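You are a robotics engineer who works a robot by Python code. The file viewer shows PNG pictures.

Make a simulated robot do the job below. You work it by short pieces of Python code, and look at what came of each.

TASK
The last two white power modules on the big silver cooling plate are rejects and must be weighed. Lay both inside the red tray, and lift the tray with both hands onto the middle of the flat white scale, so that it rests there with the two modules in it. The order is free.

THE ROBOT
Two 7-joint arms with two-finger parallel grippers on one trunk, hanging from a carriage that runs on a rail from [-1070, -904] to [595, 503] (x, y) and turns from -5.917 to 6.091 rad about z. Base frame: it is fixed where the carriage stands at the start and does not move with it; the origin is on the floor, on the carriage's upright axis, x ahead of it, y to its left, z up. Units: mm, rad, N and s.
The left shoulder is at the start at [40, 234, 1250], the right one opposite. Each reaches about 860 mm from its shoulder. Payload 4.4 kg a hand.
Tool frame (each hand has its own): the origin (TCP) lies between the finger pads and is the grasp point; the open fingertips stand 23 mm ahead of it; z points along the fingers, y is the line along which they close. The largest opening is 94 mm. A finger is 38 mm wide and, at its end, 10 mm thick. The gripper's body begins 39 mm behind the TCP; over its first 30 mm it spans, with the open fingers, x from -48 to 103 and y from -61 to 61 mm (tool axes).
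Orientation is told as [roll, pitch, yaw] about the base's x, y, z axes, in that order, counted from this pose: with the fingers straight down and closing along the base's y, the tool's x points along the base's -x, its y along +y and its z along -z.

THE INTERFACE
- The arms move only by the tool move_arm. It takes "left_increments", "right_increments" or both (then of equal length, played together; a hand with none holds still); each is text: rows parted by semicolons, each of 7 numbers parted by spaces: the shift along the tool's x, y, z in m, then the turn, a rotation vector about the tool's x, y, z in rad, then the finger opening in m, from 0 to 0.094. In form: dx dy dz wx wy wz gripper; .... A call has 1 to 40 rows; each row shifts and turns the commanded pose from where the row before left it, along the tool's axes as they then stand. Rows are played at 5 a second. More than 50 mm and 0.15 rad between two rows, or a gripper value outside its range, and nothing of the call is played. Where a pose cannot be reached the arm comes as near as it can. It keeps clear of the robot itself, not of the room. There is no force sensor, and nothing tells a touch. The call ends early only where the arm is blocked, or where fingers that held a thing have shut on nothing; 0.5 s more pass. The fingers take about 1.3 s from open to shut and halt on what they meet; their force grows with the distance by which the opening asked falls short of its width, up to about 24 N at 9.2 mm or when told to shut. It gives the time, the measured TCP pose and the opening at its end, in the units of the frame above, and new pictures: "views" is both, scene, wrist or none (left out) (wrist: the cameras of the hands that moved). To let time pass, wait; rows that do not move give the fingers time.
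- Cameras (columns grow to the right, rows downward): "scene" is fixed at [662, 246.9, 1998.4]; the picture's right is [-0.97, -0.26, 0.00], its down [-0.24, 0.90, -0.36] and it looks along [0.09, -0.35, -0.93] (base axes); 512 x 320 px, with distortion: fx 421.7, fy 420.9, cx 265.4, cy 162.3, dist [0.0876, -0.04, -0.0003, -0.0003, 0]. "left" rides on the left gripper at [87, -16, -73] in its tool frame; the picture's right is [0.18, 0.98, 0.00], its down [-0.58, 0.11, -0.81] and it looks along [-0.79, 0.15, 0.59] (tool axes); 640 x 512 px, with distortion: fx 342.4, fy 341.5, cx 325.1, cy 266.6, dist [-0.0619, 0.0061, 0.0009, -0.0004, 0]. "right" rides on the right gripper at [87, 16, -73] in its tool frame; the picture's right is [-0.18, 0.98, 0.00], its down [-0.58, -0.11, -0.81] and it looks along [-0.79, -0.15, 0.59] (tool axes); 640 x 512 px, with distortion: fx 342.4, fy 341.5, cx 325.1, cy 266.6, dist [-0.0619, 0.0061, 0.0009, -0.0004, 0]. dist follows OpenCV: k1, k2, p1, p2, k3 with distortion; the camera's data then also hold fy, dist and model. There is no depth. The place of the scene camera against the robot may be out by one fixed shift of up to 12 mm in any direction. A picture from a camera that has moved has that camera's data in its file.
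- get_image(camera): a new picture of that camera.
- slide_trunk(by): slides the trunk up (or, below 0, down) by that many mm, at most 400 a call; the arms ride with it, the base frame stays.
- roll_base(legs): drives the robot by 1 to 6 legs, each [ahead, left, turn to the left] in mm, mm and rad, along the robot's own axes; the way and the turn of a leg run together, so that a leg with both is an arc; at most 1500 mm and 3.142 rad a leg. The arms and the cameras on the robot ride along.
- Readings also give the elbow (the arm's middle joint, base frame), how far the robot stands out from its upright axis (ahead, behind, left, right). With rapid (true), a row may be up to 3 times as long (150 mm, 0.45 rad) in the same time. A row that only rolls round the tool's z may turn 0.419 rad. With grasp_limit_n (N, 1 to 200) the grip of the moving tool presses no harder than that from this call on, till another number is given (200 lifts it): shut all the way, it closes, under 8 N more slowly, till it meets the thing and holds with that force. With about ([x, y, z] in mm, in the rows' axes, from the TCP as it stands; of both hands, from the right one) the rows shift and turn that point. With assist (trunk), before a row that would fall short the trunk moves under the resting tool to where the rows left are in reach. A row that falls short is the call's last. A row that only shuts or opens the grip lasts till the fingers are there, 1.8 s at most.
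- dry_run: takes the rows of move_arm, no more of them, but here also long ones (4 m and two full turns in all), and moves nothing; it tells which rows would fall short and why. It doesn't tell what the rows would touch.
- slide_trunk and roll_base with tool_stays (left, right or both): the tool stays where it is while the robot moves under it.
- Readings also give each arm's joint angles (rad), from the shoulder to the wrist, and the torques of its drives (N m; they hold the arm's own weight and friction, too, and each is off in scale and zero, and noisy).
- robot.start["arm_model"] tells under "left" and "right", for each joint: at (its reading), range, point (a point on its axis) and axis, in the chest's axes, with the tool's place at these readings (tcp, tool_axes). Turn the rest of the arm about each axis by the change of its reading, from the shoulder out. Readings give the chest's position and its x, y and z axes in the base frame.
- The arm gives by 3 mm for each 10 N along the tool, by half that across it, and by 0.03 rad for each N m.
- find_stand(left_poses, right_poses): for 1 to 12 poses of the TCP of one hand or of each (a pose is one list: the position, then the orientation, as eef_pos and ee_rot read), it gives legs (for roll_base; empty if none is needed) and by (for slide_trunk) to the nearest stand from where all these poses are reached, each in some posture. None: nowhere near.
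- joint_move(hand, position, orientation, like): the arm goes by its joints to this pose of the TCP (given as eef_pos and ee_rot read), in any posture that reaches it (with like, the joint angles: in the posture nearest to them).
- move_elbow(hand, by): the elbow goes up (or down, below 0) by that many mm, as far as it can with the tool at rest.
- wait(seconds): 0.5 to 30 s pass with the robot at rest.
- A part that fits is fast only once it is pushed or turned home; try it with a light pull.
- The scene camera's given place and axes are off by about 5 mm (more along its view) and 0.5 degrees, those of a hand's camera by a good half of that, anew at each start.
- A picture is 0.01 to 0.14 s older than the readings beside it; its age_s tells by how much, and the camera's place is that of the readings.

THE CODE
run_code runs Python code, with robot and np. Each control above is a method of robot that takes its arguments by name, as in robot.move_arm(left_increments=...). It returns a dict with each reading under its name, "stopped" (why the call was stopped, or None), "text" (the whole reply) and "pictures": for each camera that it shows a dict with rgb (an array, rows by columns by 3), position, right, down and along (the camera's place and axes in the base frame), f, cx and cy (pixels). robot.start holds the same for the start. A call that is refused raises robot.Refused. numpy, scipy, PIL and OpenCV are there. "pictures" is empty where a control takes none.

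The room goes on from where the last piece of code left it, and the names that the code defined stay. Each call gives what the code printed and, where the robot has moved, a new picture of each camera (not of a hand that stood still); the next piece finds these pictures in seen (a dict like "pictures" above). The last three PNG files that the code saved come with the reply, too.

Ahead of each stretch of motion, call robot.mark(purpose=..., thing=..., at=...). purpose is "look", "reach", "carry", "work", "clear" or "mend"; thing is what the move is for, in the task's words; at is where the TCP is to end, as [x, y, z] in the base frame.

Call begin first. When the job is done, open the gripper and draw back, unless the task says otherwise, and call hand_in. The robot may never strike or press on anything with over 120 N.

Request:
begin()

```text
The code runs in /workdir/runs/start0.
time: 0.0
left_eef_pos: [439.3, 94.8, 1152.1]
left_ee_rot: [0.0, -0.001, 0.0]
left_gripper_width: 93.8
left_joint angles: [1.312, 0.485, -1.066, 2.019, 1.52, -2.011, 1.466]
left_joint torques: [19.51, 2.35, 8.29, 1.17, 0.01, 0.02, 0.12]
left_elbow: [376.6, 387.4, 1176.4]
right_eef_pos: [461.1, -343.9, 1232.5]
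right_ee_rot: [0.001, 0.002, 0.0]
right_gripper_width: 94.0
right_joint angles: [1.511, 1.058, -1.065, 1.904, 1.698, -2.011, 0.867]
right_joint torques: [17.36, -0.94, 9.54, -0.34, 0.07, -0.04, 0.14]
right_elbow: [248.2, -549.6, 1251.6]
trunk travel left (down, up): [-387.0, 383.0]
robot x, y, heading: [-0.5, -0.1, 0.002]
stands out: [516.0, 94.0, 461.0, 627.0]
chest position: [-0.5, -0.2, 1250.0]
chest axes: [[1.0, 0.0, 0.0], [0.0, 1.0, 0.0], [0.0, 0.0, 1.0]]
at 0 s; pictures: scene, right, left
```

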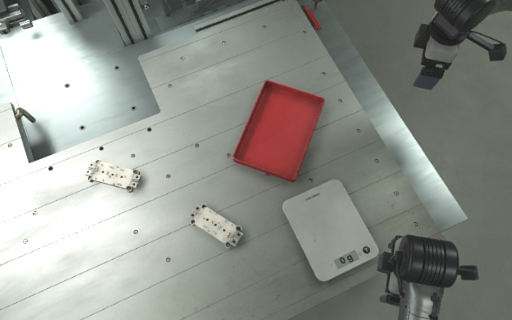

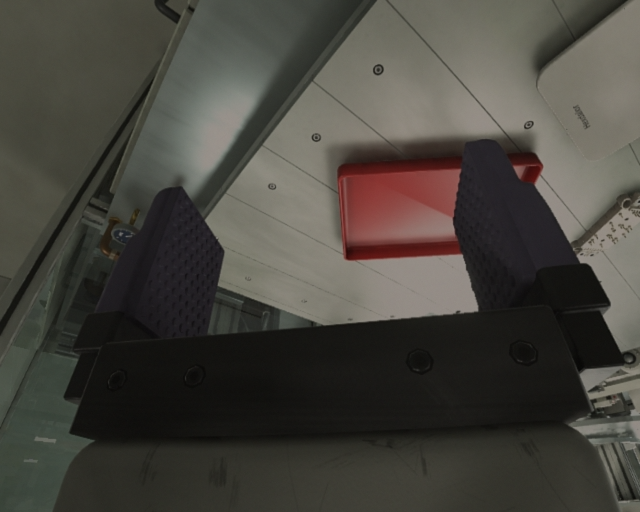

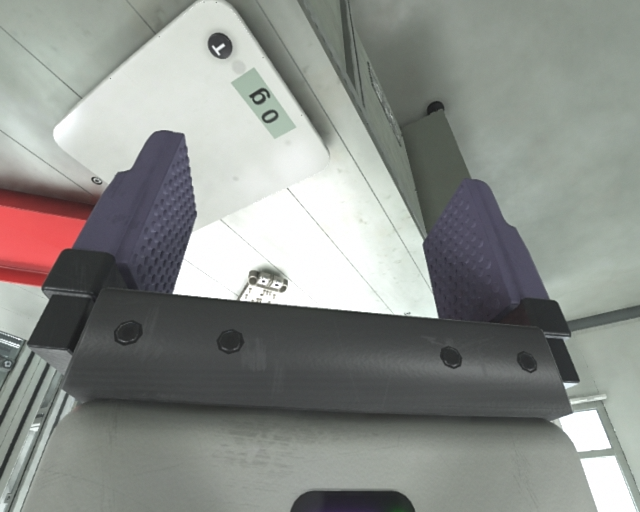

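```python
import cv2, json
from PIL import Image
S=robot.start
print(S.keys())
for k,v in S.items():
    if k not in('pictures','text'): print(k,v)
for c,p in S['pictures'].items():
    print(c,{k:v for k,v in p.items() if k!='rgb'})
P0=S['pictures']
def up(img,name,s=3,box=None):
    if box: img=img[box[1]:box[3],box[0]:box[2]]
    Image.fromarray(cv2.resize(img,None,fx=s,fy=s,interpolation=cv2.INTER_CUBIC)).save(name)
up(P0['scene']['rgb'],'s.png',3)
up(P0['left']['rgb'],'l.png',2)
up(P0['right']['rgb'],'r.png',2)
```

```text
dict_keys(['stopped', 'text', 'time', 'left_eef_pos', 'left_ee_rot', 'left_gripper_width', 'left_joint angles', 'left_joint torques', 'left_elbow', 'right_eef_pos', 'right_ee_rot', 'right_gripper_width', 'right_joint angles', 'right_joint torques', 'right_elbow', 'trunk travel left (down, up)', 'robot x, y, heading', 'stands out', 'chest position', 'chest axes', 'pictures', 'arm_model'])
stopped None
time 0.0
left_eef_pos [439.3, 94.8, 1152.1]
left_ee_rot [0.0, -0.001, 0.0]
left_gripper_width 93.8
left_joint angles [1.312, 0.485, -1.066, 2.019, 1.52, -2.011, 1.466]
left_joint torques [19.51, 2.35, 8.29, 1.17, 0.01, 0.02, 0.12]
left_elbow [376.6, 387.4, 1176.4]
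right_eef_pos [461.1, -343.9, 1232.5]
right_ee_rot [0.001, 0.002, 0.0]
right_gripper_width 94.0
right_joint angles [1.511, 1.058, -1.065, 1.904, 1.698, -2.011, 0.867]
right_joint torques [17.36, -0.94, 9.54, -0.34, 0.07, -0.04, 0.14]
right_elbow [248.2, -549.6, 1251.6]
trunk travel left (down, up) [-387.0, 383.0]
robot x, y, heading [-0.5, -0.1, 0.002]
stands out [516.0, 94.0, 461.0, 627.0]
chest position [-0.5, -0.2, 1250.0]
chest axes [[1.0, 0.0, 0.0], [0.0, 1.0, 0.0], [0.0, 0.0, 1.0]]
arm_model {'left': {'at': [1.31284, 0.48468, -1.06657, 2.01952, 1.52053, -2.0101, 1.46555], 'range': [[-1.15192, 2.96706], [-0.40143, 2.56563], [-2.56563, 2.56563], [0.03491, 2.51327], [-2.86234, 2.86234], [-2.00713, 2.00713], [-3.00197, 3.00197]], 'point': [[40.0, 161.4, 0.0], [40.0, 234.4, 0.0], [136.1, 286.7, -25.3], [376.6, 384.6, -73.1], [417.6, 293.5, -30.3], [438.8, 94.3, 63.8], [438.7, 94.3, 8.8]], 'axis': [[0.0, -1.0, 0.0], [0.255, 0.0, 0.9669], [-0.8555, -0.466, 0.2256], [-0.0056, -0.4275, -0.904], [-0.0954, 0.9001, -0.4251], [-0.9944, -0.1052, 0.0003], [0.0003, -0.0002, 1.0]], 'slides': [False, False, False, False, False, False, False], 'tcp': [438.7, 94.3, -98.2], 'tool_axes': [[-1.0, -0.0002, 0.0003], [-0.0002, 1.0, 0.0002], [-0.0003, 0.0002, -1.0]]}, 'right': {'at': [1.51233, 1.05732, -1.0643, 1.90346, 1.69908, -2.0101, 0.86725], 'range': [[-1.15192, 2.96706], [-0.40143, 2.56563], [-2.56563, 2.56563], [0.03491, 2.51327], [-2.86234, 2.86234], [-2.00713, 2.00713], [-3.00197, 3.00197]], 'point': [[40.0, -161.4, 0.0], [40.0, -234.3, 0.0], [95.1, -332.2, -3.2], [248.3, -547.1, 3.0], [331.8, -496.5, 50.9], [461.4, -343.7, 145.0], [461.4, -343.7, 90.0]], 'axis': [[0.0, -1.0, 0.0], [-0.0585, 0.0, -0.9983], [0.4904, -0.871, -0.0287], [-0.3707, -0.2383, 0.8977], [0.5853, 0.6905, 0.425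], [0.7626, -0.6469, 0.0007], [0.0004, -0.0006, -1.0]], 'slides': [False, False, False, False, False, False, False], 'tcp': [461.5, -343.8, -17.0], 'tool_axes': [[-1.0, -0.0001, -0.0004], [-0.0001, 1.0, -0.0006], [0.0004, -0.0006, -1.0]]}}
scene {'position': array([ 662. ,  246.9, 1998.4]), 'right': array([-0.9655, -0.2605,  0.    ]), 'down': array([-0.2428,  0.9001, -0.3616]), 'along': array([ 0.0942, -0.3492, -0.9323]), 'f': 421.7, 'cx': 265.4, 'cy': 162.3, 'fy': 420.9, 'dist': array([ 0.0876, -0.04  , -0.0003, -0.0003,  0.    ]), 'model': 'radial', 'age_s': 0.079}
right {'position': array([ 374.8, -328.4, 1307.9]), 'right': array([ 1.826e-01,  9.832e-01, -7.000e-04]), 'down': array([ 0.5813, -0.1074,  0.8066]), 'along': array([ 0.7929, -0.1477, -0.5911]), 'f': 342.4, 'cx': 325.1, 'cy': 266.6, 'fy': 341.5, 'dist': array([-0.0619,  0.0061,  0.0009, -0.0004,  0.    ]), 'model': 'radial', 'age_s': 0.051}
left {'position': array([ 351.1,   77.7, 1225.2]), 'right': array([-0.1843,  0.9829,  0.    ]), 'down': array([0.5816, 0.109 , 0.8061]), 'along': array([ 0.7923,  0.1486, -0.5918]), 'f': 342.4, 'cx': 325.1, 'cy': 266.6, 'fy': 341.5, 'dist': array([-0.0619,  0.0061,  0.0009, -0.0004,  0.    ]), 'model': 'radial', 'age_s': 0.043}
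at 0 s; pictures: s.png, l.png, r.png
```

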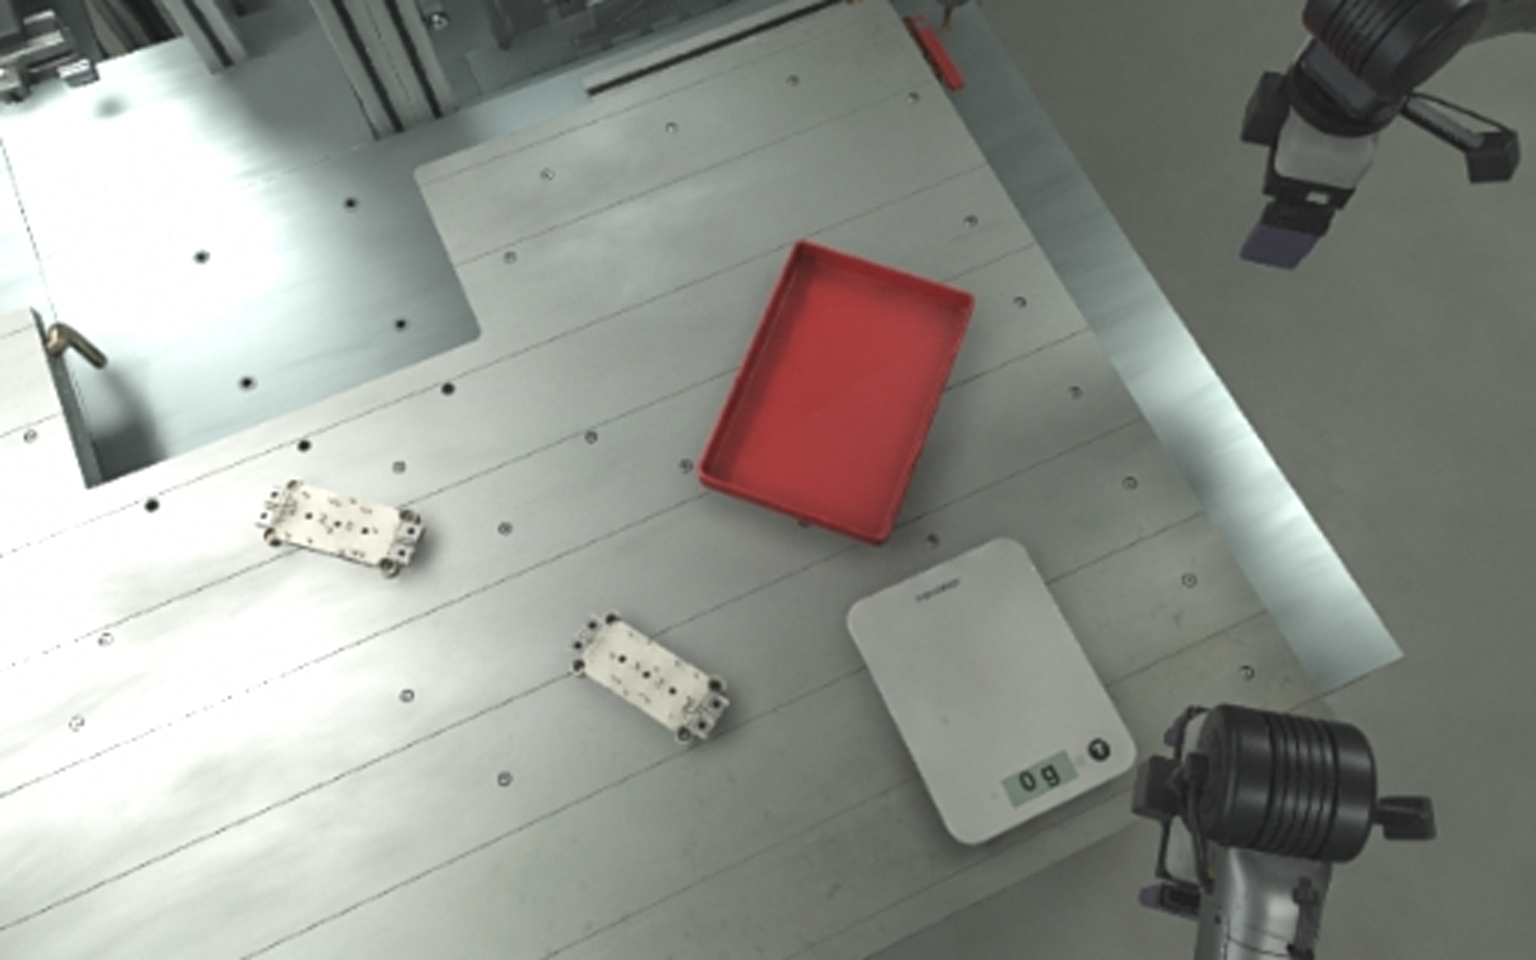

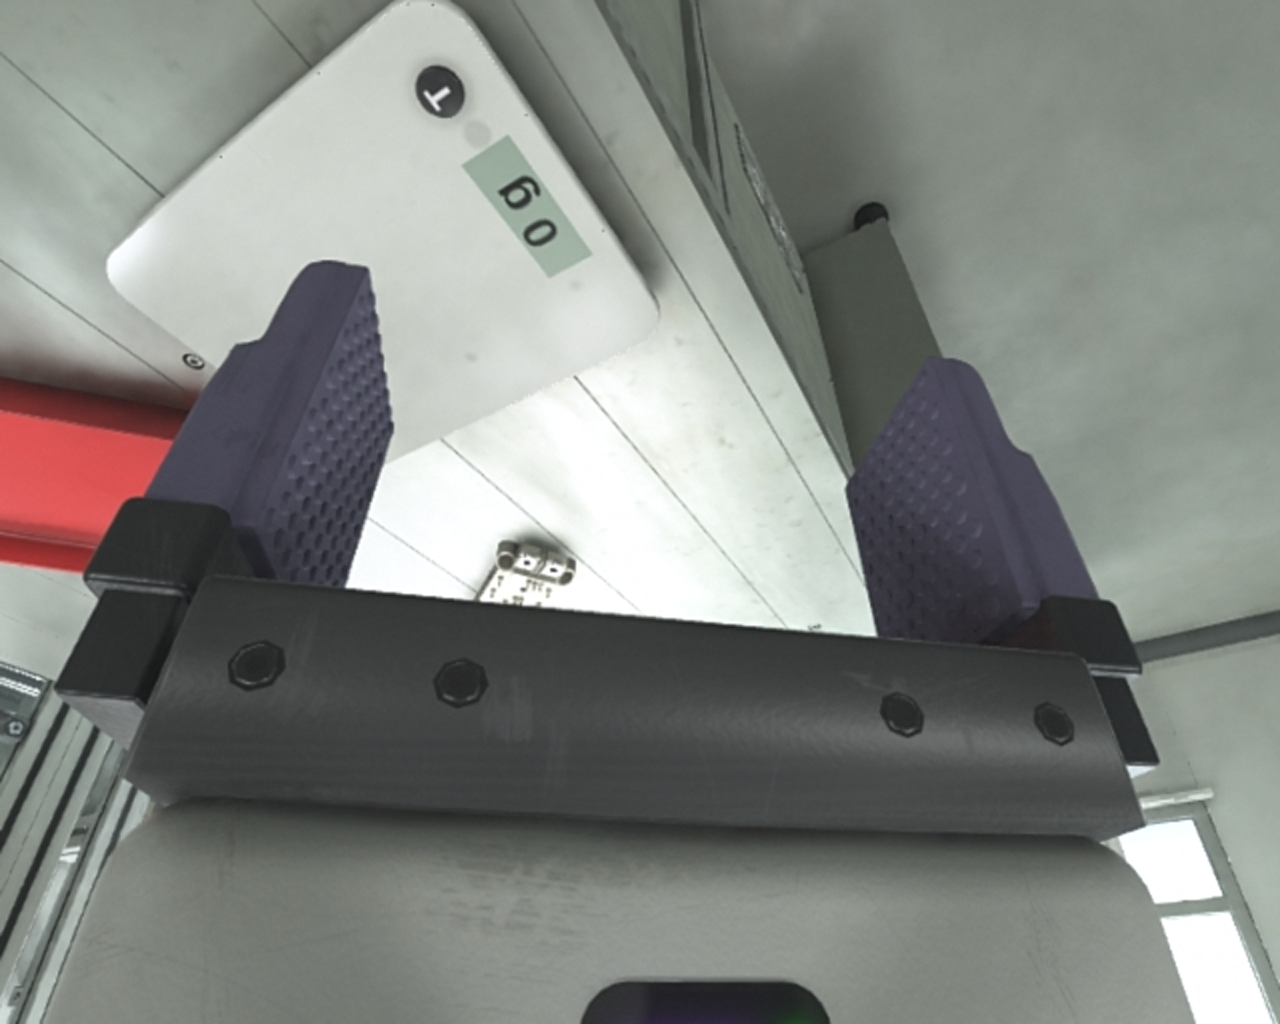

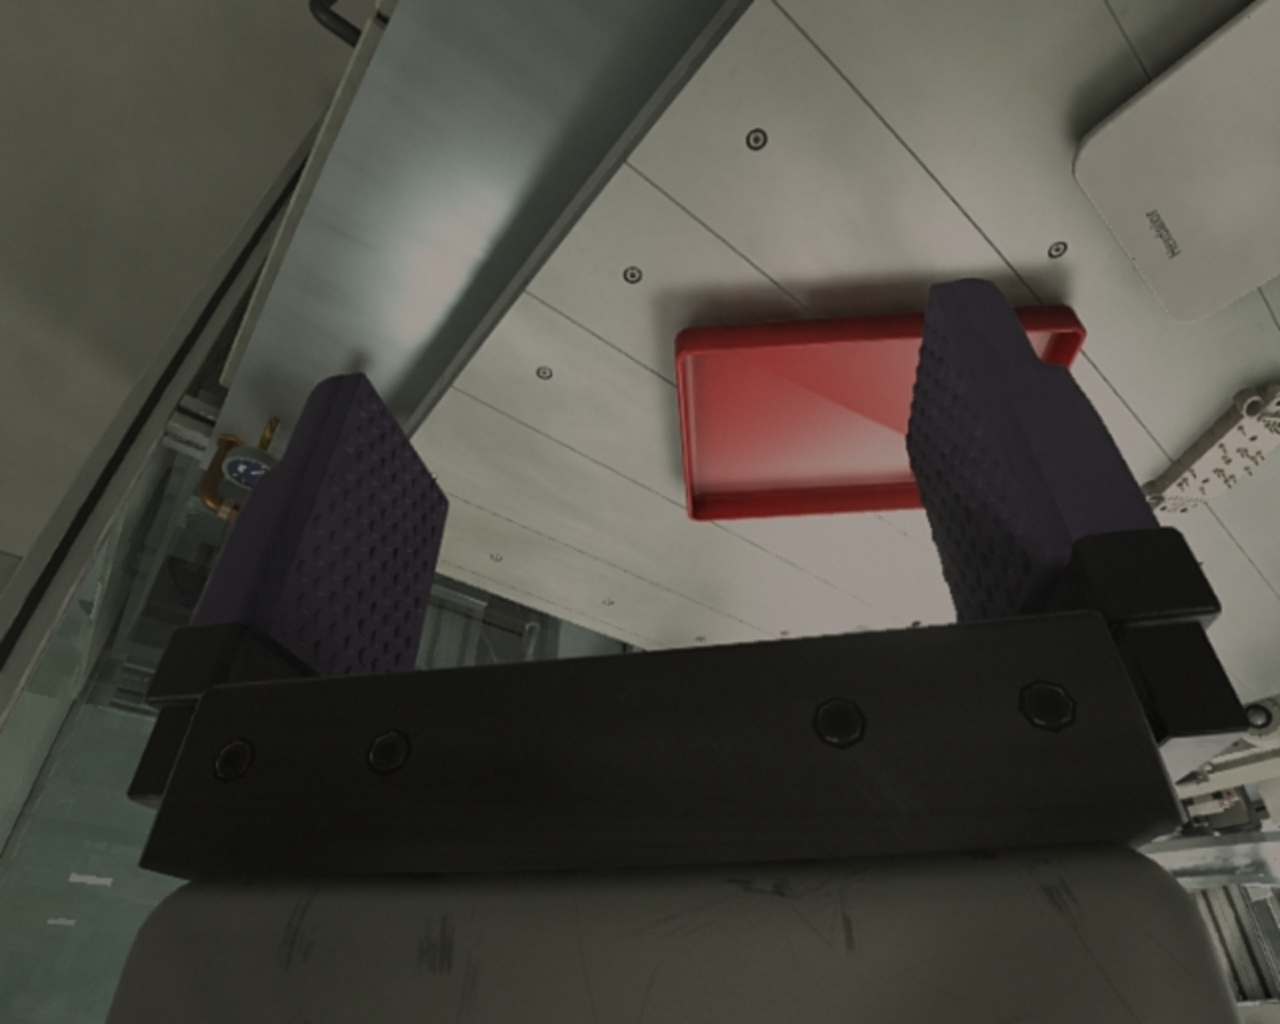

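```python
from scipy.spatial.transform import Rotation as Rot
from scipy.optimize import least_squares
np.set_printoptions(precision=3,suppress=True,linewidth=150)
def K(p): return np.array([[p['f'],0,p['cx']],[0,p['fy'],p['cy']],[0,0,1.]])
def Rc(p):
    M=np.array([p['right'],p['down'],p['along']]).T
    u,s,vt=np.linalg.svd(M); return u@vt
def ray(p,uv):
    n=cv2.undistortPointsIter(np.array([[uv]],float),K(p),np.array(p['dist']),None,None,(3,100,1e-10))[0,0]
    d=Rc(p)@np.array([n[0],n[1],1]); return np.array(p['position'],float),d/np.linalg.norm(d)
def onz(p,uv,z):
    o,d=ray(p,uv); return o+d*(z-o[2])/d[2]
def proj(p,X):
    X=np.atleast_2d(np.array(X,float)); Y=(X-p['position'])@Rc(p)
    return cv2.projectPoints(Y,np.zeros(3),np.zeros(3),K(p),np.array(p['dist']))[0][:,0]
def tri(*obs):
    A=np.zeros((3,3));b=np.zeros(3);rs=[ray(p,uv) for p,uv in obs]
    for o,d in rs:
        M=np.eye(3)-np.outer(d,d);A+=M;b+=M@o
    X=np.linalg.solve(A,b)
    return X,[round(float(np.linalg.norm(np.cross(X-o,d))),1) for o,d in rs]
def avg(cam,n=6):
    ps=[]
    for i in range(n):
        r=robot.get_image(camera=cam); ps.append(r['pictures'][cam])
    p=dict(ps[-1]); p['rgb']=np.mean([q['rgb'] for q in ps],0).round().astype(np.uint8); return p
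A0={c:avg(c) for c in('scene','left','right')}
s3=lambda x,y:((x+.5)/3-.5,(y+.5)/3-.5)
s2=lambda x,y:((x+.5)/2-.5,(y+.5)/2-.5)
sc,L,R=A0['scene'],A0['left'],A0['right']
print('T',tri((sc,s3(1099,749)),(L,s2(440,91))))
print('screw',tri((sc,s3(932,540)),(L,s2(193,360)),(R,s2(1058,249))))
print('screw LR',tri((L,s2(193,360)),(R,s2(1058,249))))
print('s2',tri((sc,s3(1075,392)),(R,s2(757,139))))
print('s3',tri((sc,s3(1020,302)),(R,s2(632,274))))
print('s4',tri((sc,s3(971,221)),(R,s2(544,373))))
print('tray c',tri((sc,s3(974,296)),(R,s2(678,345))))
print('tray c',tri((sc,s3(799,241)),(R,s2(691,519))))
print('tray c',tri((sc,s3(885,543)),(R,s2(1085,330))))
print(L['position'],R['position'])
up(sc['rgb'],'a.png',8,(180,60,340,200))
up(sc['rgb'],'b.png',8,(70,140,260,260))
up(sc['rgb'],'c.png',8,(260,160,400,300))
```

```text
T (array([468.151,  13.25 , 938.604]), [4.3, 4.3])
screw (array([ 637.597, -130.471,  930.37 ]), [6.4, 4.2, 4.3])
screw LR (array([ 634.459, -127.219,  931.033]), [2.2, 2.2])
s2 (array([ 543.776, -305.881,  937.227]), [4.0, 4.0])
s3 (array([ 612.289, -386.996,  933.744]), [3.9, 3.9])
s4 (array([ 677.571, -463.791,  933.037]), [3.0, 3.0])
tray c (array([ 655.121, -366.828,  956.211]), [5.8, 5.8])
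tray c (array([ 829.304, -381.222,  960.964]), [3.4, 3.4])
tray c (array([ 678.938, -110.688,  961.134]), [1.7, 1.7])
[ 351.1   77.7 1225.2] [ 374.8 -328.4 1307.9]
at 0 s; pictures: a.png, b.png, c.png
```

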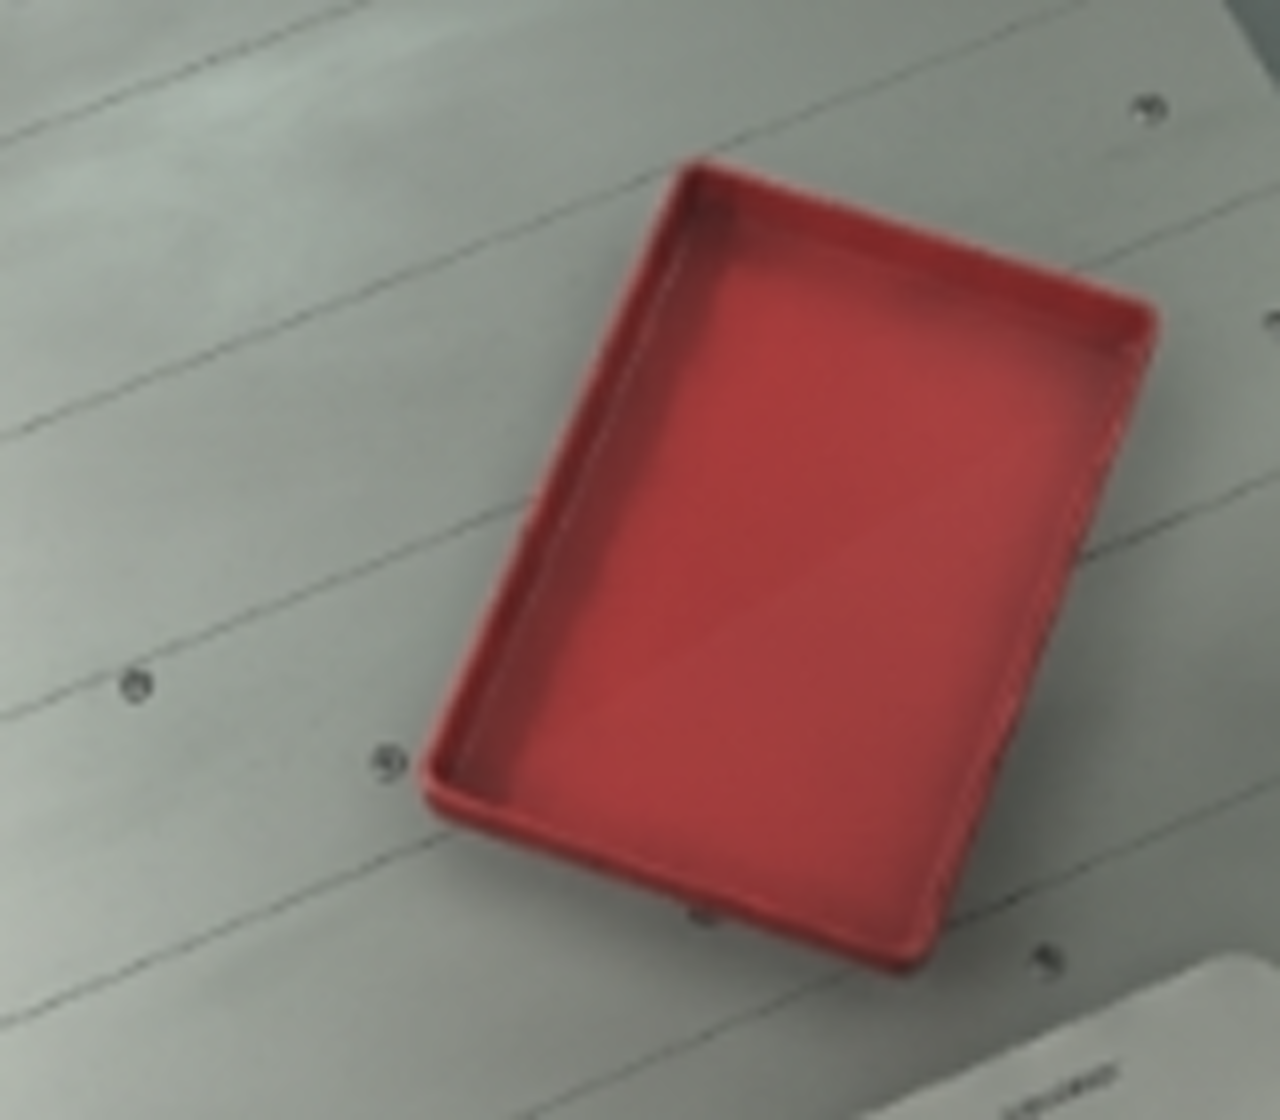

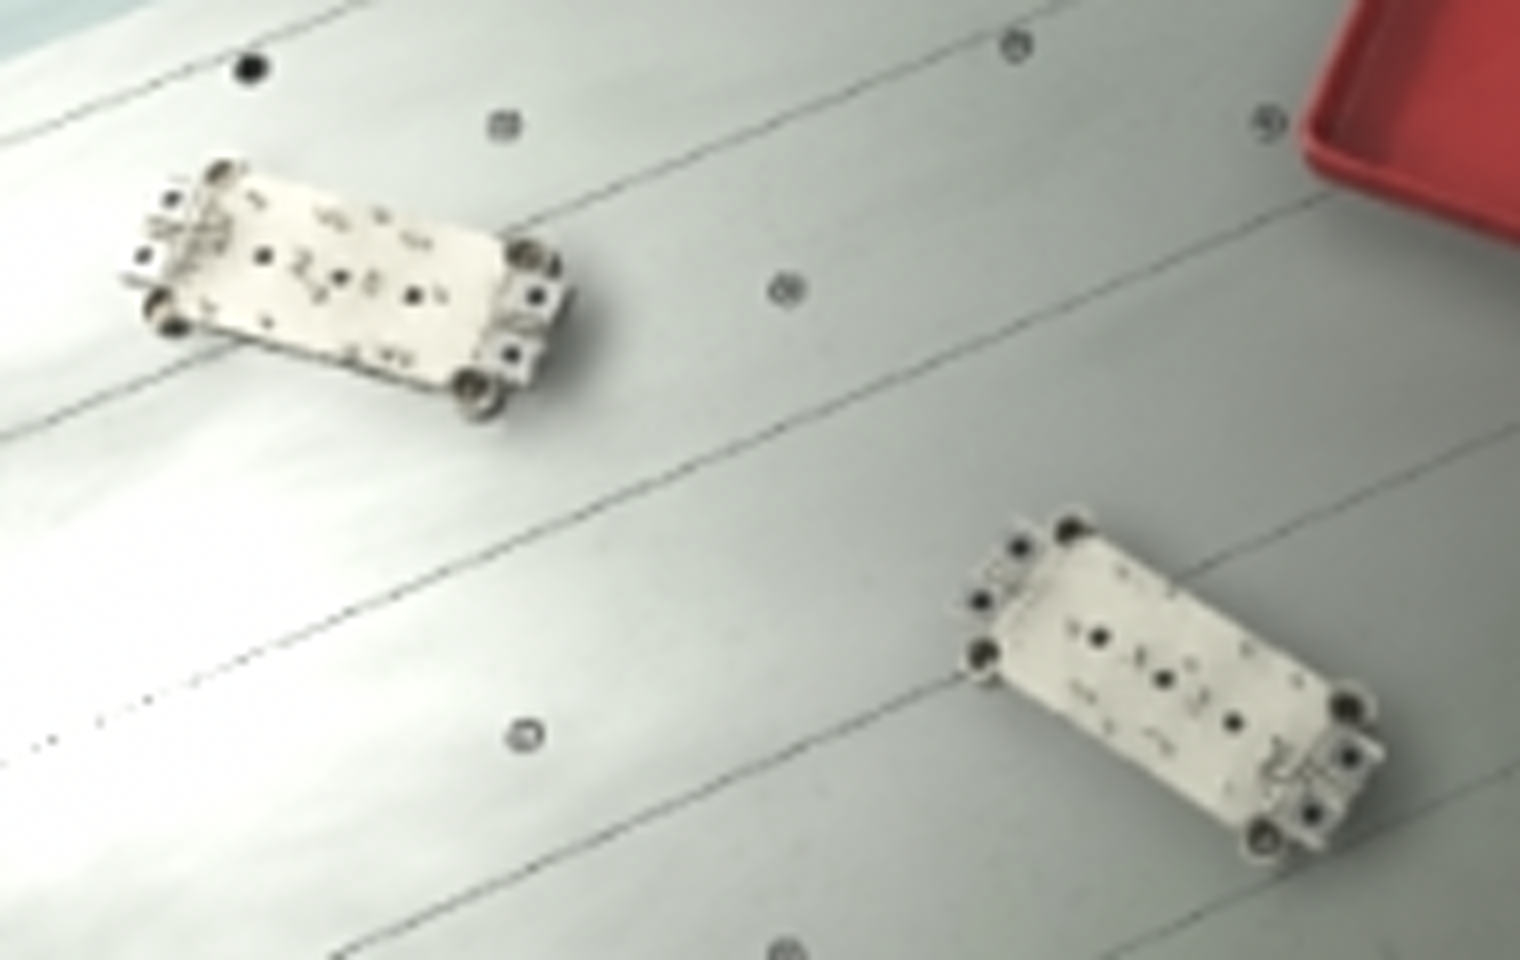

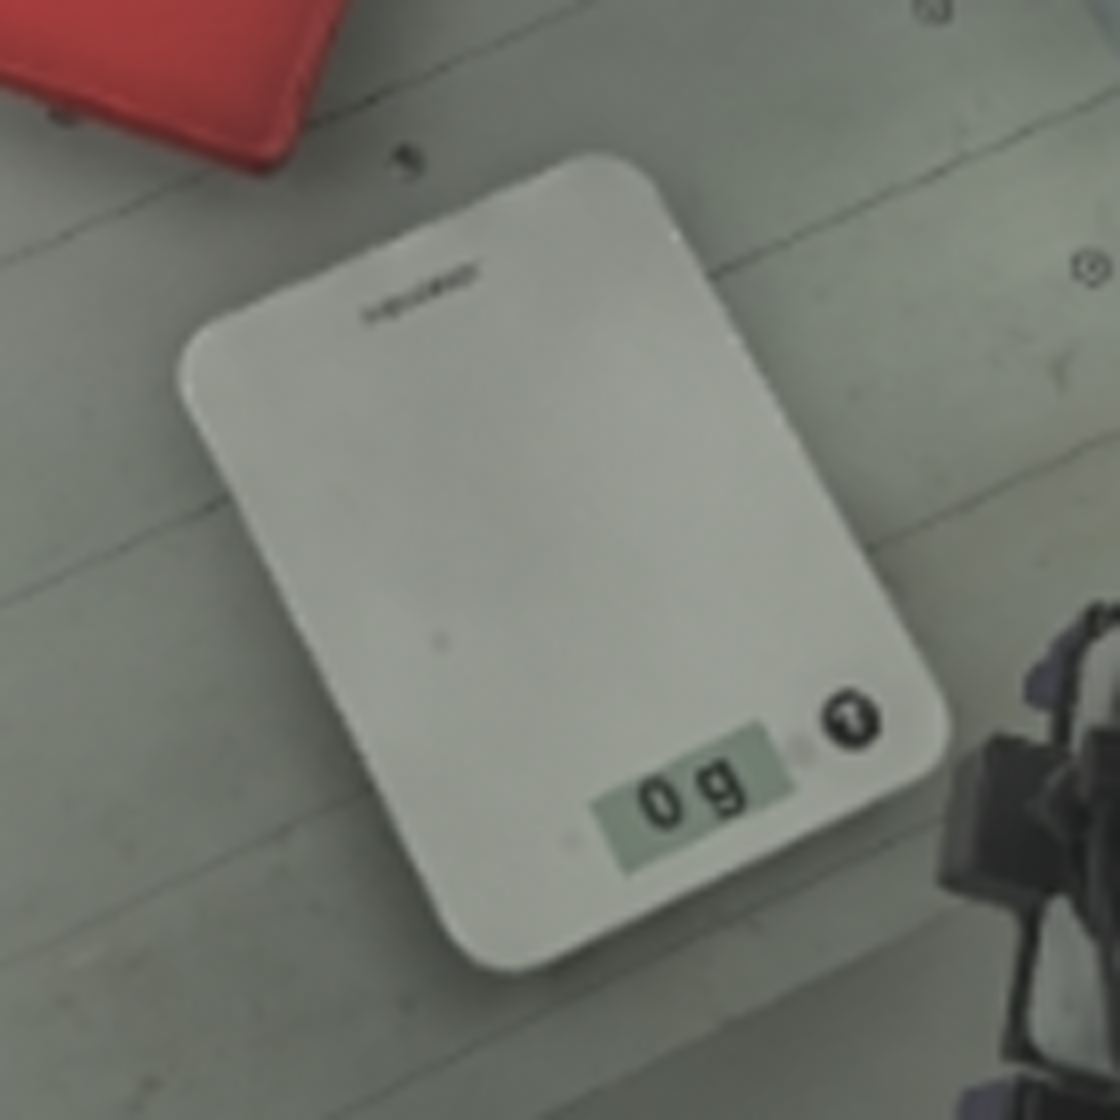

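```python
def cr(box,s): return lambda x,y:((x+.5)/s-.5+box[0],(y+.5)/s-.5+box[1])
ca,cb,cc=cr((180,60),8),cr((70,140),8),cr((260,160),8)
for n,pts in dict(m1=[(1070,530),(984,654),(1263,836),(1346,706),(1164,678)],m2=[(221,173),(158,304),(470,386),(523,253),(339,277)]).items():
    X=np.array([onz(sc,cb(*q),945) for q in pts]);print(n,X)
    d=(X[0]+X[1]-X[2]-X[3])/2;print(np.linalg.norm(d),np.degrees(np.arctan2(d[1],d[0])),np.linalg.norm(X[0]-X[1]))
print([onz(sc,ca(*q),960) for q in[(690,152),(1165,305),(922,966),(418,788)]])
print([onz(sc,cc(*q),945) for q in[(165,345),(620,135),(968,750),(487,990)]])
up(L['rgb'],'a.png',4,(40,0,360,320))
up(R['rgb'],'b.png',4,(320,0,640,320))
```

```text
m1 [[891.134   9.923 945.   ]
 [904.595  55.38  945.   ]
 [802.594  87.557 945.   ]
 [789.342  41.868 945.   ]
 [847.374  48.125 945.   ]]
106.82152448681599 -17.465836297159438 47.40829070662773
m2 [[1199.239  -34.617  945.   ]
 [1200.291   13.223  945.   ]
 [1093.283   13.74   945.   ]
 [1093.911  -33.696  945.   ]
 [1148.132  -10.444  945.   ]]
106.17061544021996 -0.3878743340743551 47.85153302751304
[array([ 832.595, -390.015,  960.   ]), array([ 656.019, -373.077,  960.   ]), array([ 680.084, -113.361,  960.   ]), array([ 855.991, -130.466,  960.   ])]
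[array([702.4  , -49.397, 945.   ]), array([ 575.428, -158.156,  945.   ]), array([433.522,  10.294, 945.   ]), array([560.153, 118.594, 945.   ])]
at 0 s; pictures: a.png, b.png
```

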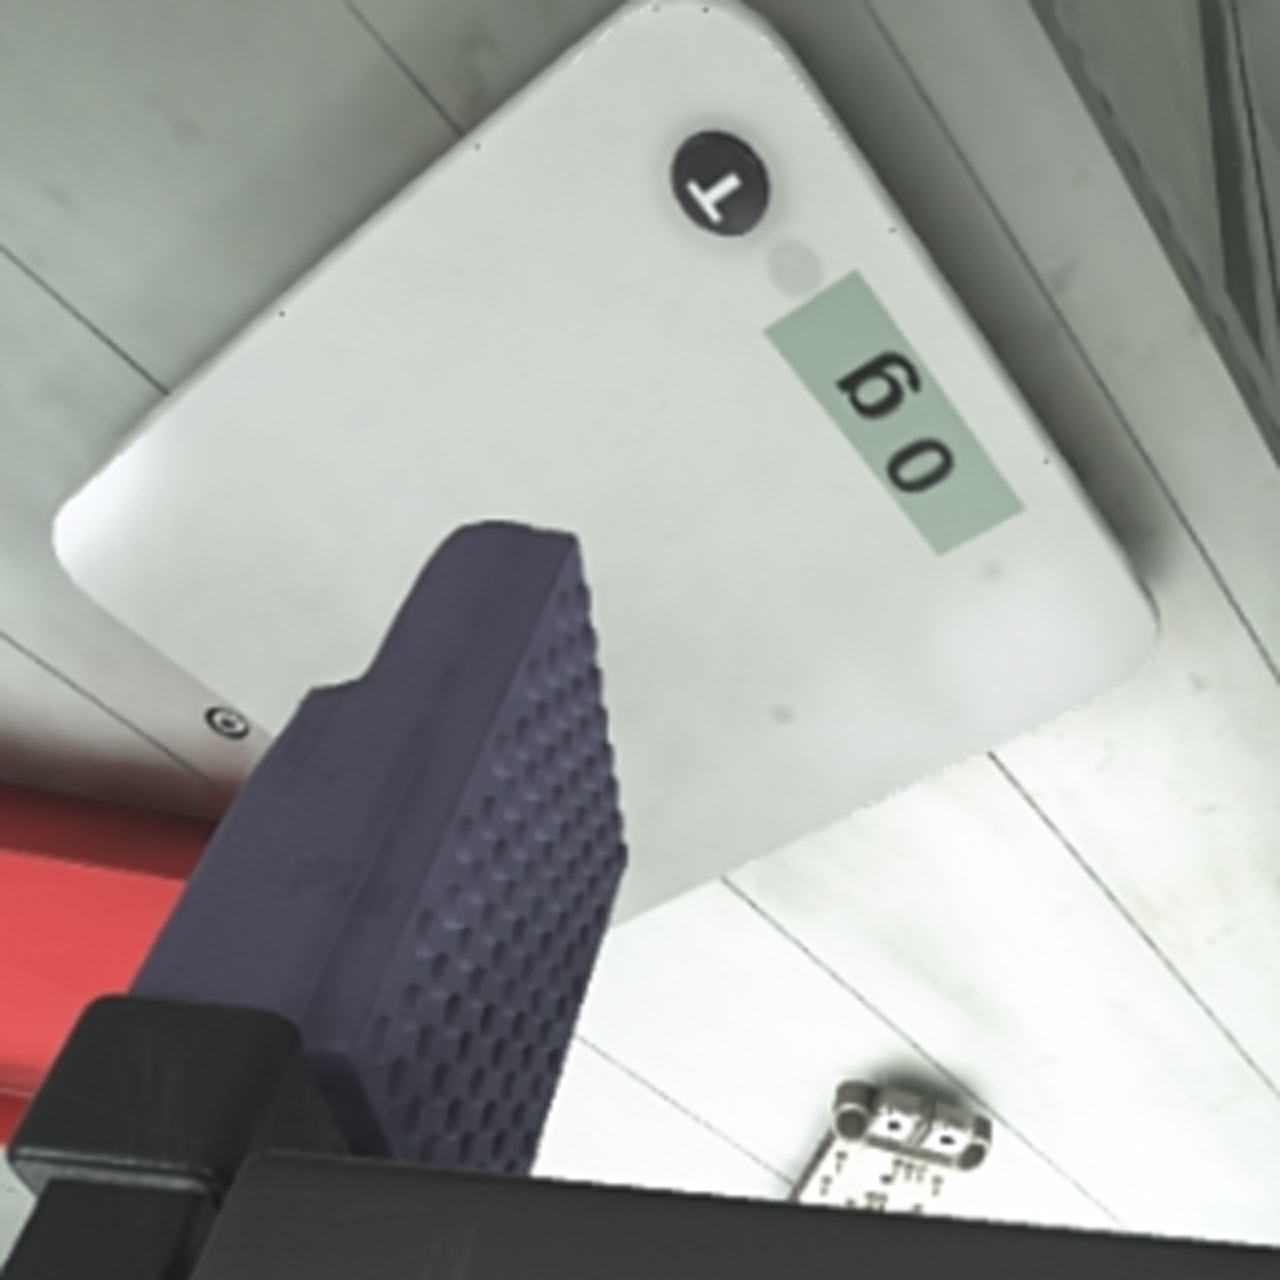

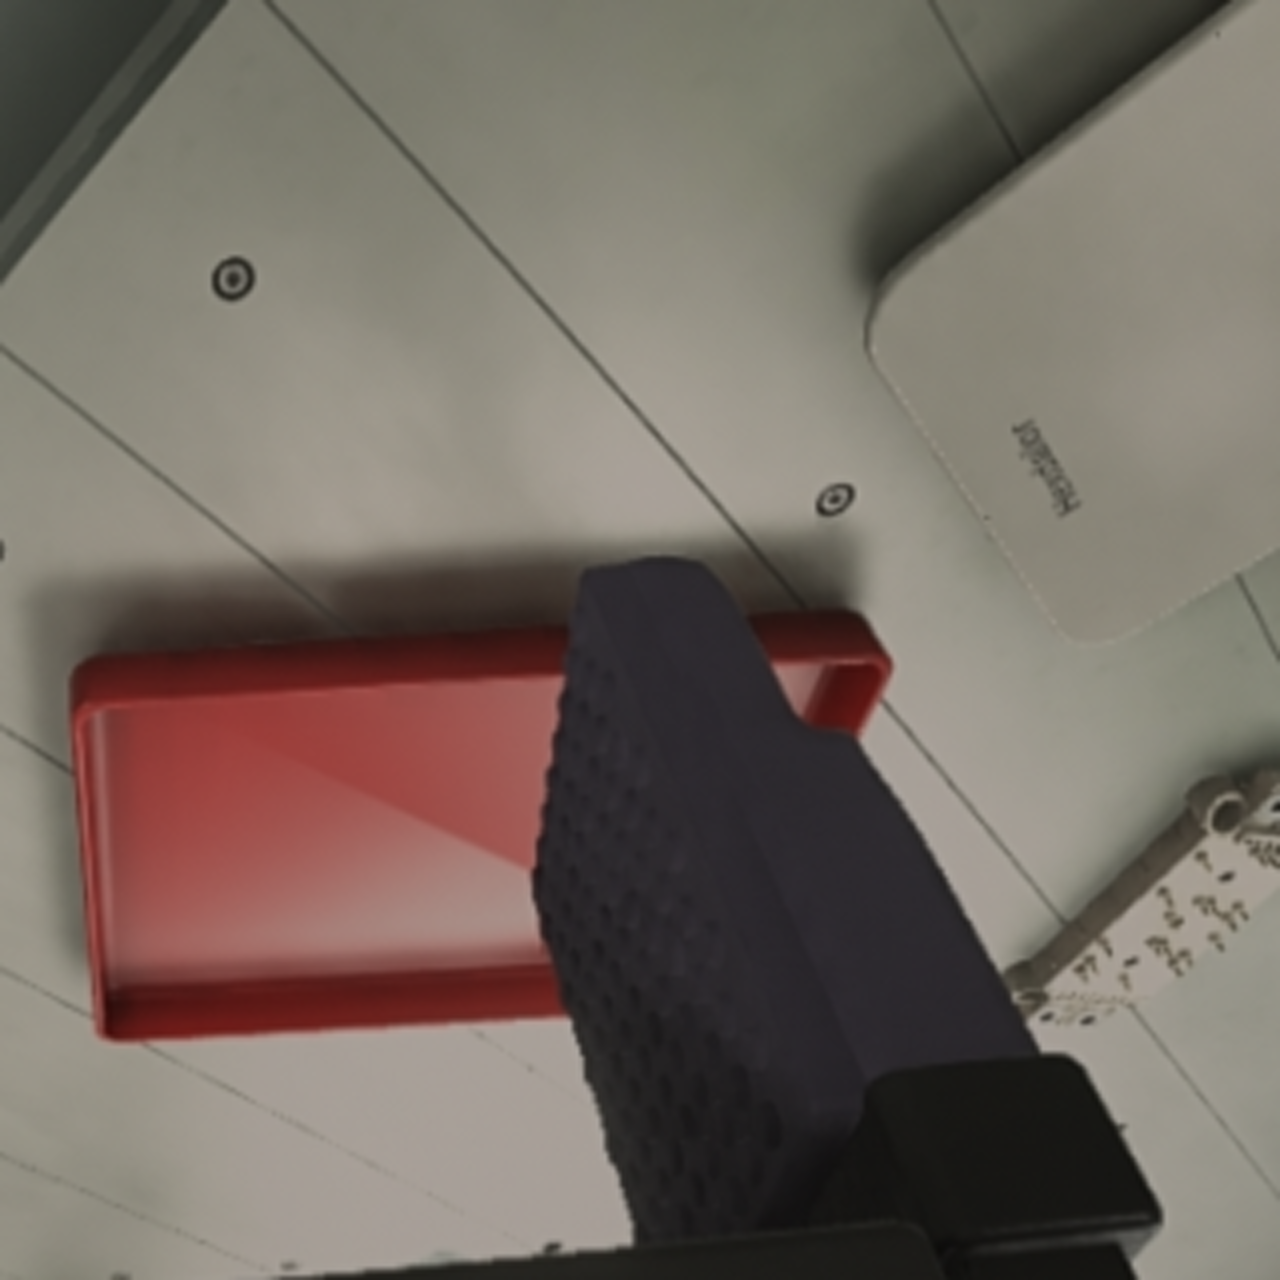

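```python
cl,crr=cr((40,0),4),cr((320,0),4)
for c in A0: A0[c]['cam']=c
OBS={ # name:(group,[(pic,uv)])
'sA':('plate',[(sc,cc(405,159)),(L,cl(227,721)),(R,crr(835,499))]),
'sB':('plate',[(sc,s3(1075,392)),(R,crr(233,278))]),
'sC':('plate',[(sc,s3(1020,302)),(R,s2(632,274))]),
'sD':('plate',[(sc,ca(1149,109)),(R,s2(544,373))]),
'sE':('plate',[(sc,s3(793,80)),(R,s2(496,557))]),
'sF':('plate',[(sc,s3(671,128)),(R,s2(608,602))]),
'd1':('scale',[(sc,cc(588,801)),(L,cl(941,556))]),
'd2':('scale',[(sc,cc(758,720)),(L,cl(764,329))]),
'd3':('scale',[(sc,cc(797,790)),(L,cl(858,269))]),
'd4':('scale',[(sc,cc(626,876)),(L,cl(1026,508))]),
'sp':('scale',[(sc,cc(441,640)),(L,cl(783,713))]),
'T':(None,[(sc,cc(851,719)),(L,cl(720,185))]),
'logo':('scale',[(sc,cc(420,293)),(R,crr(1046,468))]),
't1':('term',[(sc,cb(1349,757)),(L,cl(893,1125)),(R,crr(1277,806))]),
't2':('term',[(sc,cb(1311,813)),(L,cl(947,1139))]),
't3':('term',[(sc,cb(1020,547)),(R,crr(1046,1016))]),
't4':('term',[(sc,cb(982,600)),(R,crr(1089,1021))]),
'h1':('top',[(sc,cb(1233,722)),(R,crr(1227,877))]),
'h3':('top',[(sc,cb(1099,636)),(R,crr(1131,962))]),
}
CAMS=['scene','left','right']
def corr(p,x):
    q=dict(p);M=Rc(p);q['position']=np.array(p['position'])+M@x[:3];M=M@Rot.from_rotvec(x[3:]).as_matrix()
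    q['right'],q['down'],q['along']=M.T;return q
def BA(OBS,verbose=True):
    names=list(OBS);groups=sorted({g for g,_ in OBS.values() if g})
    X0=np.array([tri(*OBS[n][1])[0] for n in names])
    g0=[np.mean([X0[i,2] for i,n in enumerate(names) if OBS[n][0]==g]) for g in groups]
    pics={}
    for n in names:
        for p,_ in OBS[n][1]: pics[id(p)]=p
    wid=[k for k in pics if pics[k]['cam']!='scene']
    sig=np.r_[[7,7,10],[.007]*3,[2,2,2.5],[.004]*3,[2,2,2.5],[.004]*3]
    ws=np.tile([.7,.7,.7,.0015,.0015,.0015],len(wid))
    nw=len(ws)
    def f(x,rep=False):
        C=(x[:18]*sig).reshape(3,6);W=(x[18:18+nw]*ws).reshape(-1,6);G=x[18+nw:18+nw+len(groups)];X=x[18+nw+len(groups):].reshape(-1,3)
        cp={k:corr(p,C[CAMS.index(p['cam'])]+(W[wid.index(k)] if k in wid else 0)) for k,p in pics.items()}
        r=list(x[:18+nw])
        for i,n in enumerate(names):
            g,ob=OBS[n];e=[]
            for p,uv in ob:
                d=proj(cp[id(p)],X[i])[0]-uv; e.append(round(float(np.linalg.norm(d)),2)); r+=list(d/(0.3 if p['cam']=='scene' else .5))
            if g: r.append((X[i,2]-G[groups.index(g)])/.3)
            if rep: print(n,X[i].round(1),e)
        if rep is not False: return C,dict(zip(groups,G)),dict(zip(names,X)),cp
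        return np.array(r)
    s=least_squares(f,np.r_[np.zeros(18+nw),g0,X0.ravel()],loss='soft_l1',f_scale=2)
    C,G,X,cp=f(s.x,1 if verbose else 0)
    sd=np.sqrt(np.diag(np.linalg.inv(s.jac.T@s.jac)))
    print(C,G,sd[18+nw:18+nw+len(groups)],s.cost)
    return dict(zip(CAMS,C)),G,X,cp
C,G,X,cp=BA(OBS)
scc=corr(sc,C['scene'])
for n,pts in dict(m1=[(1070,530),(984,654),(1263,836),(1346,706),(1164,678)],m2=[(221,173),(158,304),(470,386),(523,253),(339,277)]).items():
    Y=np.array([onz(scc,cb(*q),G['top']) for q in pts]);print(n,Y)
    d=(Y[0]+Y[1]-Y[2]-Y[3])/2;print(np.linalg.norm(d),np.degrees(np.arctan2(d[1],d[0])),np.linalg.norm(Y[0]-Y[1]))
Rr=corr(R,C['right'])
print(tri((scc,ca(1153,312)),(Rr,crr(80,712))),tri((scc,ca(695,162)),(Rr,crr(102,1037))),tri((scc,ca(918,952)),(Rr,crr(886,660))))
```

```text
sA [ 635.3 -128.   932.1] [0.33, 0.2, 0.22]
sB [ 540.9 -303.6  932.2] [0.25, 0.25]
sC [ 608.4 -384.   932.1] [0.02, 0.03]
sD [ 673.4 -460.6  932.1] [0.07, 0.11]
sE [ 884.7 -576.7  932.1] [0.02, 0.03]
sF [ 988.  -488.9  932.1] [0.22, 0.38]
d1 [537.6  65.3 950. ] [0.23, 0.23]
d2 [492.   26.8 949.9] [0.15, 0.12]
d3 [477.   44.9 949.9] [0.05, 0.04]
d4 [522.1  83.2 950. ] [0.15, 0.17]
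sp [590.7  29.  949.9] [0.1, 0.14]
T [465.2  19.6 951.5] [0.07, 0.05]
logo [621.5 -78.8 949.9] [0.04, 0.07]
t1 [778.3  64.7 948.2] [0.19, 0.1, 0.22]
t2 [784.4  84.8 948.2] [0.02, 0.06]
t3 [898.5  27.2 948.2] [0.06, 0.2]
t4 [904.5  47.3 948.3] [0.14, 0.35]
h1 [816.1  64.1 948.5] [0.07, 0.1]
h3 [865.1  48.6 948.5] [0.05, 0.11]
[[ 3.792  8.104 -2.642 -0.    -0.     0.001]
 [-0.078  1.324 -0.086 -0.002 -0.001 -0.002]
 [-0.571 -0.873  0.664  0.002  0.     0.002]] {'plate': np.float64(932.1265150726267), 'scale': np.float64(949.9531172751193), 'term': np.float64(948.2505082831273), 'top': np.float64(948.4661283274821)} [3.371 3.232 3.485 3.569] 5.536736052797398
m1 [[884.848  18.031 948.466]
 [898.3    63.308 948.466]
 [796.688  95.458 948.466]
 [783.447  49.951 948.466]
 [841.275  56.132 948.466]]
106.4418425036349 -17.515411949372567 47.23350598967356
m2 [[1191.88   -26.639  948.466]
 [1192.972   21.032  948.466]
 [1086.31    21.646  948.466]
 [1086.895  -25.621  948.466]
 [1140.959   -2.503  948.466]]
105.8265277493245 -0.44187785958359865 47.68271722263476
(array([ 653.855, -361.873,  959.955]), [0.3, 0.3]) (array([ 823.923, -378.922,  959.507]), [0.3, 0.3]) (array([ 677.172, -110.734,  958.907]), [0.3, 0.3])
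at 0 s; pictures: none, as the robot has not moved
```

```python
R0=np.diag([-1.,1,-1])
def Rof(rpy): return Rot.from_euler('xyz',rpy).as_matrix()@R0
tc=np.array([onz(scc,ca(*q),959.5) for q in[(690,152),(1165,305),(922,966),(418,788)]]);print(tc,tc.mean(0))
scn=np.array([onz(scc,cc(*q),950) for q in[(165,345),(620,135),(968,750),(487,990)]]);print(scn,scn.mean(0))
d=np.radians
r=robot.find_stand(left_poses=[[762,-116,964,0,0,d(-5.4)],[612,107,985,0,0,d(-22)]],right_poses=[[738,-372,964,0,0,d(-5.4)],[515,-131,985,0,0,d(-22)]]);print(r['text'])
r=robot.find_stand(left_poses=[[1140,-2,958,0,0,0],[841,56,958,0,0,d(-17)],[546,-54,980,0,0,d(-22)]]);print(r['text'])
AM=S['arm_model']
def fk(h,q):
    m=AM[h];Rm=np.eye(3);t=np.zeros(3);pts=[]
    for i in range(7):
        a=np.array(m['axis'][i]);a=a/np.linalg.norm(a);p=np.array(m['point'][i]);pts.append(Rm@p+t)
        Ri=Rot.from_rotvec(a*(q[i]-m['at'][i])).as_matrix();t=t+Rm@(p-Ri@p);Rm=Rm@Ri
    return Rm@np.array(m['tcp'])+t,Rm@np.array(m['tool_axes']).T,np.array(pts)
def ik(h,pos,rpy,stand,q0=None,zc=1250):
    Rb=Rot.from_euler('z',stand[2]).as_matrix();p=Rb.T@(np.array(pos)-[stand[0],stand[1],zc]);Rt=Rb.T@Rof(rpy)
    lo,hi=np.array(AM[h]['range']).T;q0=np.clip(AM[h]['at'] if q0 is None else q0,lo+.01,hi-.01)
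    def f(q):
        a,b,_=fk(h,q);return np.r_[a-p,300*Rot.from_matrix(b@Rt.T).as_rotvec(),1*(q-q0)]
    s=least_squares(f,q0,bounds=(lo,hi));return s.x,np.linalg.norm(s.fun[:6]),Rb@fk(h,s.x)[2][3]+[stand[0],stand[1],zc]
u=np.array([1665,1407.]);u/=np.linalg.norm(u)
B=[*(u*350),d(-25)];Cc=[*(u*640),d(-68)]
for h,p,y,st in[('left',[762,-116,964],-5.4,B),('left',[612,107,985],-22,B),('right',[738,-372,964],-5.4,B),('right',[515,-131,985],-22,B),('left',[1140,-2,958],0,Cc),('left',[841,56,958],-17,Cc),('left',[546,-54,980],-22,Cc)]:
    print(h,p,*ik(h,p,[0,0,d(y)],st))
for q in[(870,955),(1320,695),(1402,657),(400,135),(225,68),(590,95),(60,340)]: print(onz(scc,s3(*q),925))
```

```text
[[ 826.819 -382.735  959.5  ]
 [ 650.255 -365.596  959.5  ]
 [ 674.527 -105.943  959.5  ]
 [ 850.435 -123.225  959.5  ]] [ 750.509 -244.375  959.5  ]
[[ 696.691  -40.457  950.   ]
 [ 570.303 -148.511  950.   ]
 [ 429.296   19.17   950.   ]
 [ 555.326  126.776  950.   ]] [562.904 -10.755 950.   ]
legs: [[285.4, 241.2, 0.0], [0.0, 0.0, -0.524]]
by: -100.0
legs: [[460.9, 389.6, 0.0], [0.0, 0.0, -1.571]]
by: -100.0
left [762, -116, 964] [ 1.247 -0.13  -1.35   0.896  1.158 -1.567  1.333] 0.013588891993139006 [ 686.996  201.958 1139.659]
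left [612, 107, 985] [ 1.025  0.41  -1.321  2.146  1.15  -1.842  1.667] 0.002741837332540734 [ 733.04   401.342 1072.129]
right [738, -372, 964] [ 1.288  0.566 -1.344  0.882  1.341 -1.476 -0.042] 0.016021414157474583 [ 421.695 -297.813 1164.069]
right [515, -131, 985] [ 1.044  0.952 -1.3    2.283  1.236 -1.638  1.226] 0.004781910798722981 [ 276.16  -354.092 1135.578]
left [1140, -2, 958] [ 1.136  0.785 -1.115  1.035  1.241 -1.532  1.373] 0.006827521888897122 [1047.06   310.657 1142.616]
left [841, 56, 958] [ 0.931  0.737 -1.126  1.957  1.136 -1.722  1.971] 0.003470088399724619 [1027.1    322.363 1083.894]
left [546, -54, 980] [ 1.094 -0.037 -1.301  1.493  1.061 -1.789  2.21 ] 0.004489928261810405 [ 805.91   136.345 1086.333]
[606.685 219.488 925.   ]
[290.338 -80.699 925.   ]
[ 228.308 -131.751  925.   ]
[1248.99  -411.875  925.   ]
[1446.255 -439.836  925.   ]
[1081.546 -509.54   925.   ]
[1464.184 -112.398  925.   ]
at 0 s; pictures: scene
```

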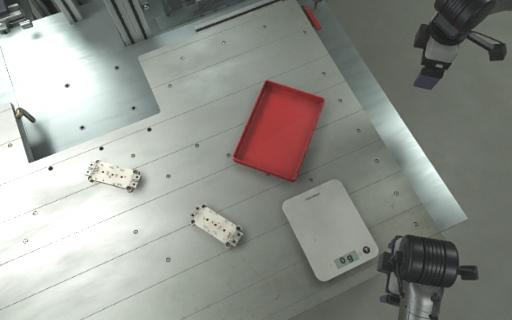

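```python
def leg_to(cur,along,head):
    disp=u*along-np.array(cur[:2]);th=head-cur[2];a=cur[2]+th/2
    v=np.array([[np.cos(a),np.sin(a)],[-np.sin(a),np.cos(a)]])@disp/np.sinc(th/2/np.pi)
    return [float(v[0]),float(v[1]),float(th)]
robot.mark(purpose='reach',thing='red tray',at=[762,-116,964])
lg=leg_to(S['robot x, y, heading'],365,np.radians(-26));print(lg)
st=robot.roll_base(legs=[lg]);print(st['text'])
```

```text
[221.31485996665472, 294.80012231781313, -0.4557856055185257]
time: 2.8
left_eef_pos: [721.8, 132.9, 1152.4]
left_ee_rot: [0.0, 0.0, -0.459]
left_gripper_width: 93.8
left_joint angles: [1.312, 0.485, -1.066, 2.019, 1.52, -2.011, 1.466]
left_joint torques: [18.97, 2.08, 7.74, 1.54, -0.04, 0.2, 0.17]
left_elbow: [793.0, 418.5, 1178.8]
right_eef_pos: [547.7, -270.1, 1233.4]
right_ee_rot: [-0.001, 0.0, -0.459]
right_gripper_width: 94.0
right_joint angles: [1.513, 1.058, -1.065, 1.904, 1.698, -2.011, 0.867]
right_joint torques: [16.67, -1.13, 9.19, 0.08, 0.07, -0.03, 0.15]
right_elbow: [267.0, -356.6, 1251.7]
trunk travel left (down, up): [-387.0, 383.0]
robot x, y, heading: [287.5, 243.9, -0.461]
stands out: [516.0, 94.0, 461.0, 627.0]
chest position: [287.7, 242.5, 1250.0]
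chest axes: [[0.8964, -0.4433, -0.0002], [0.4433, 0.8964, 0.0001], [0.0001, -0.0001, 1.0]]
at 3 s; pictures: scene, right, left
```

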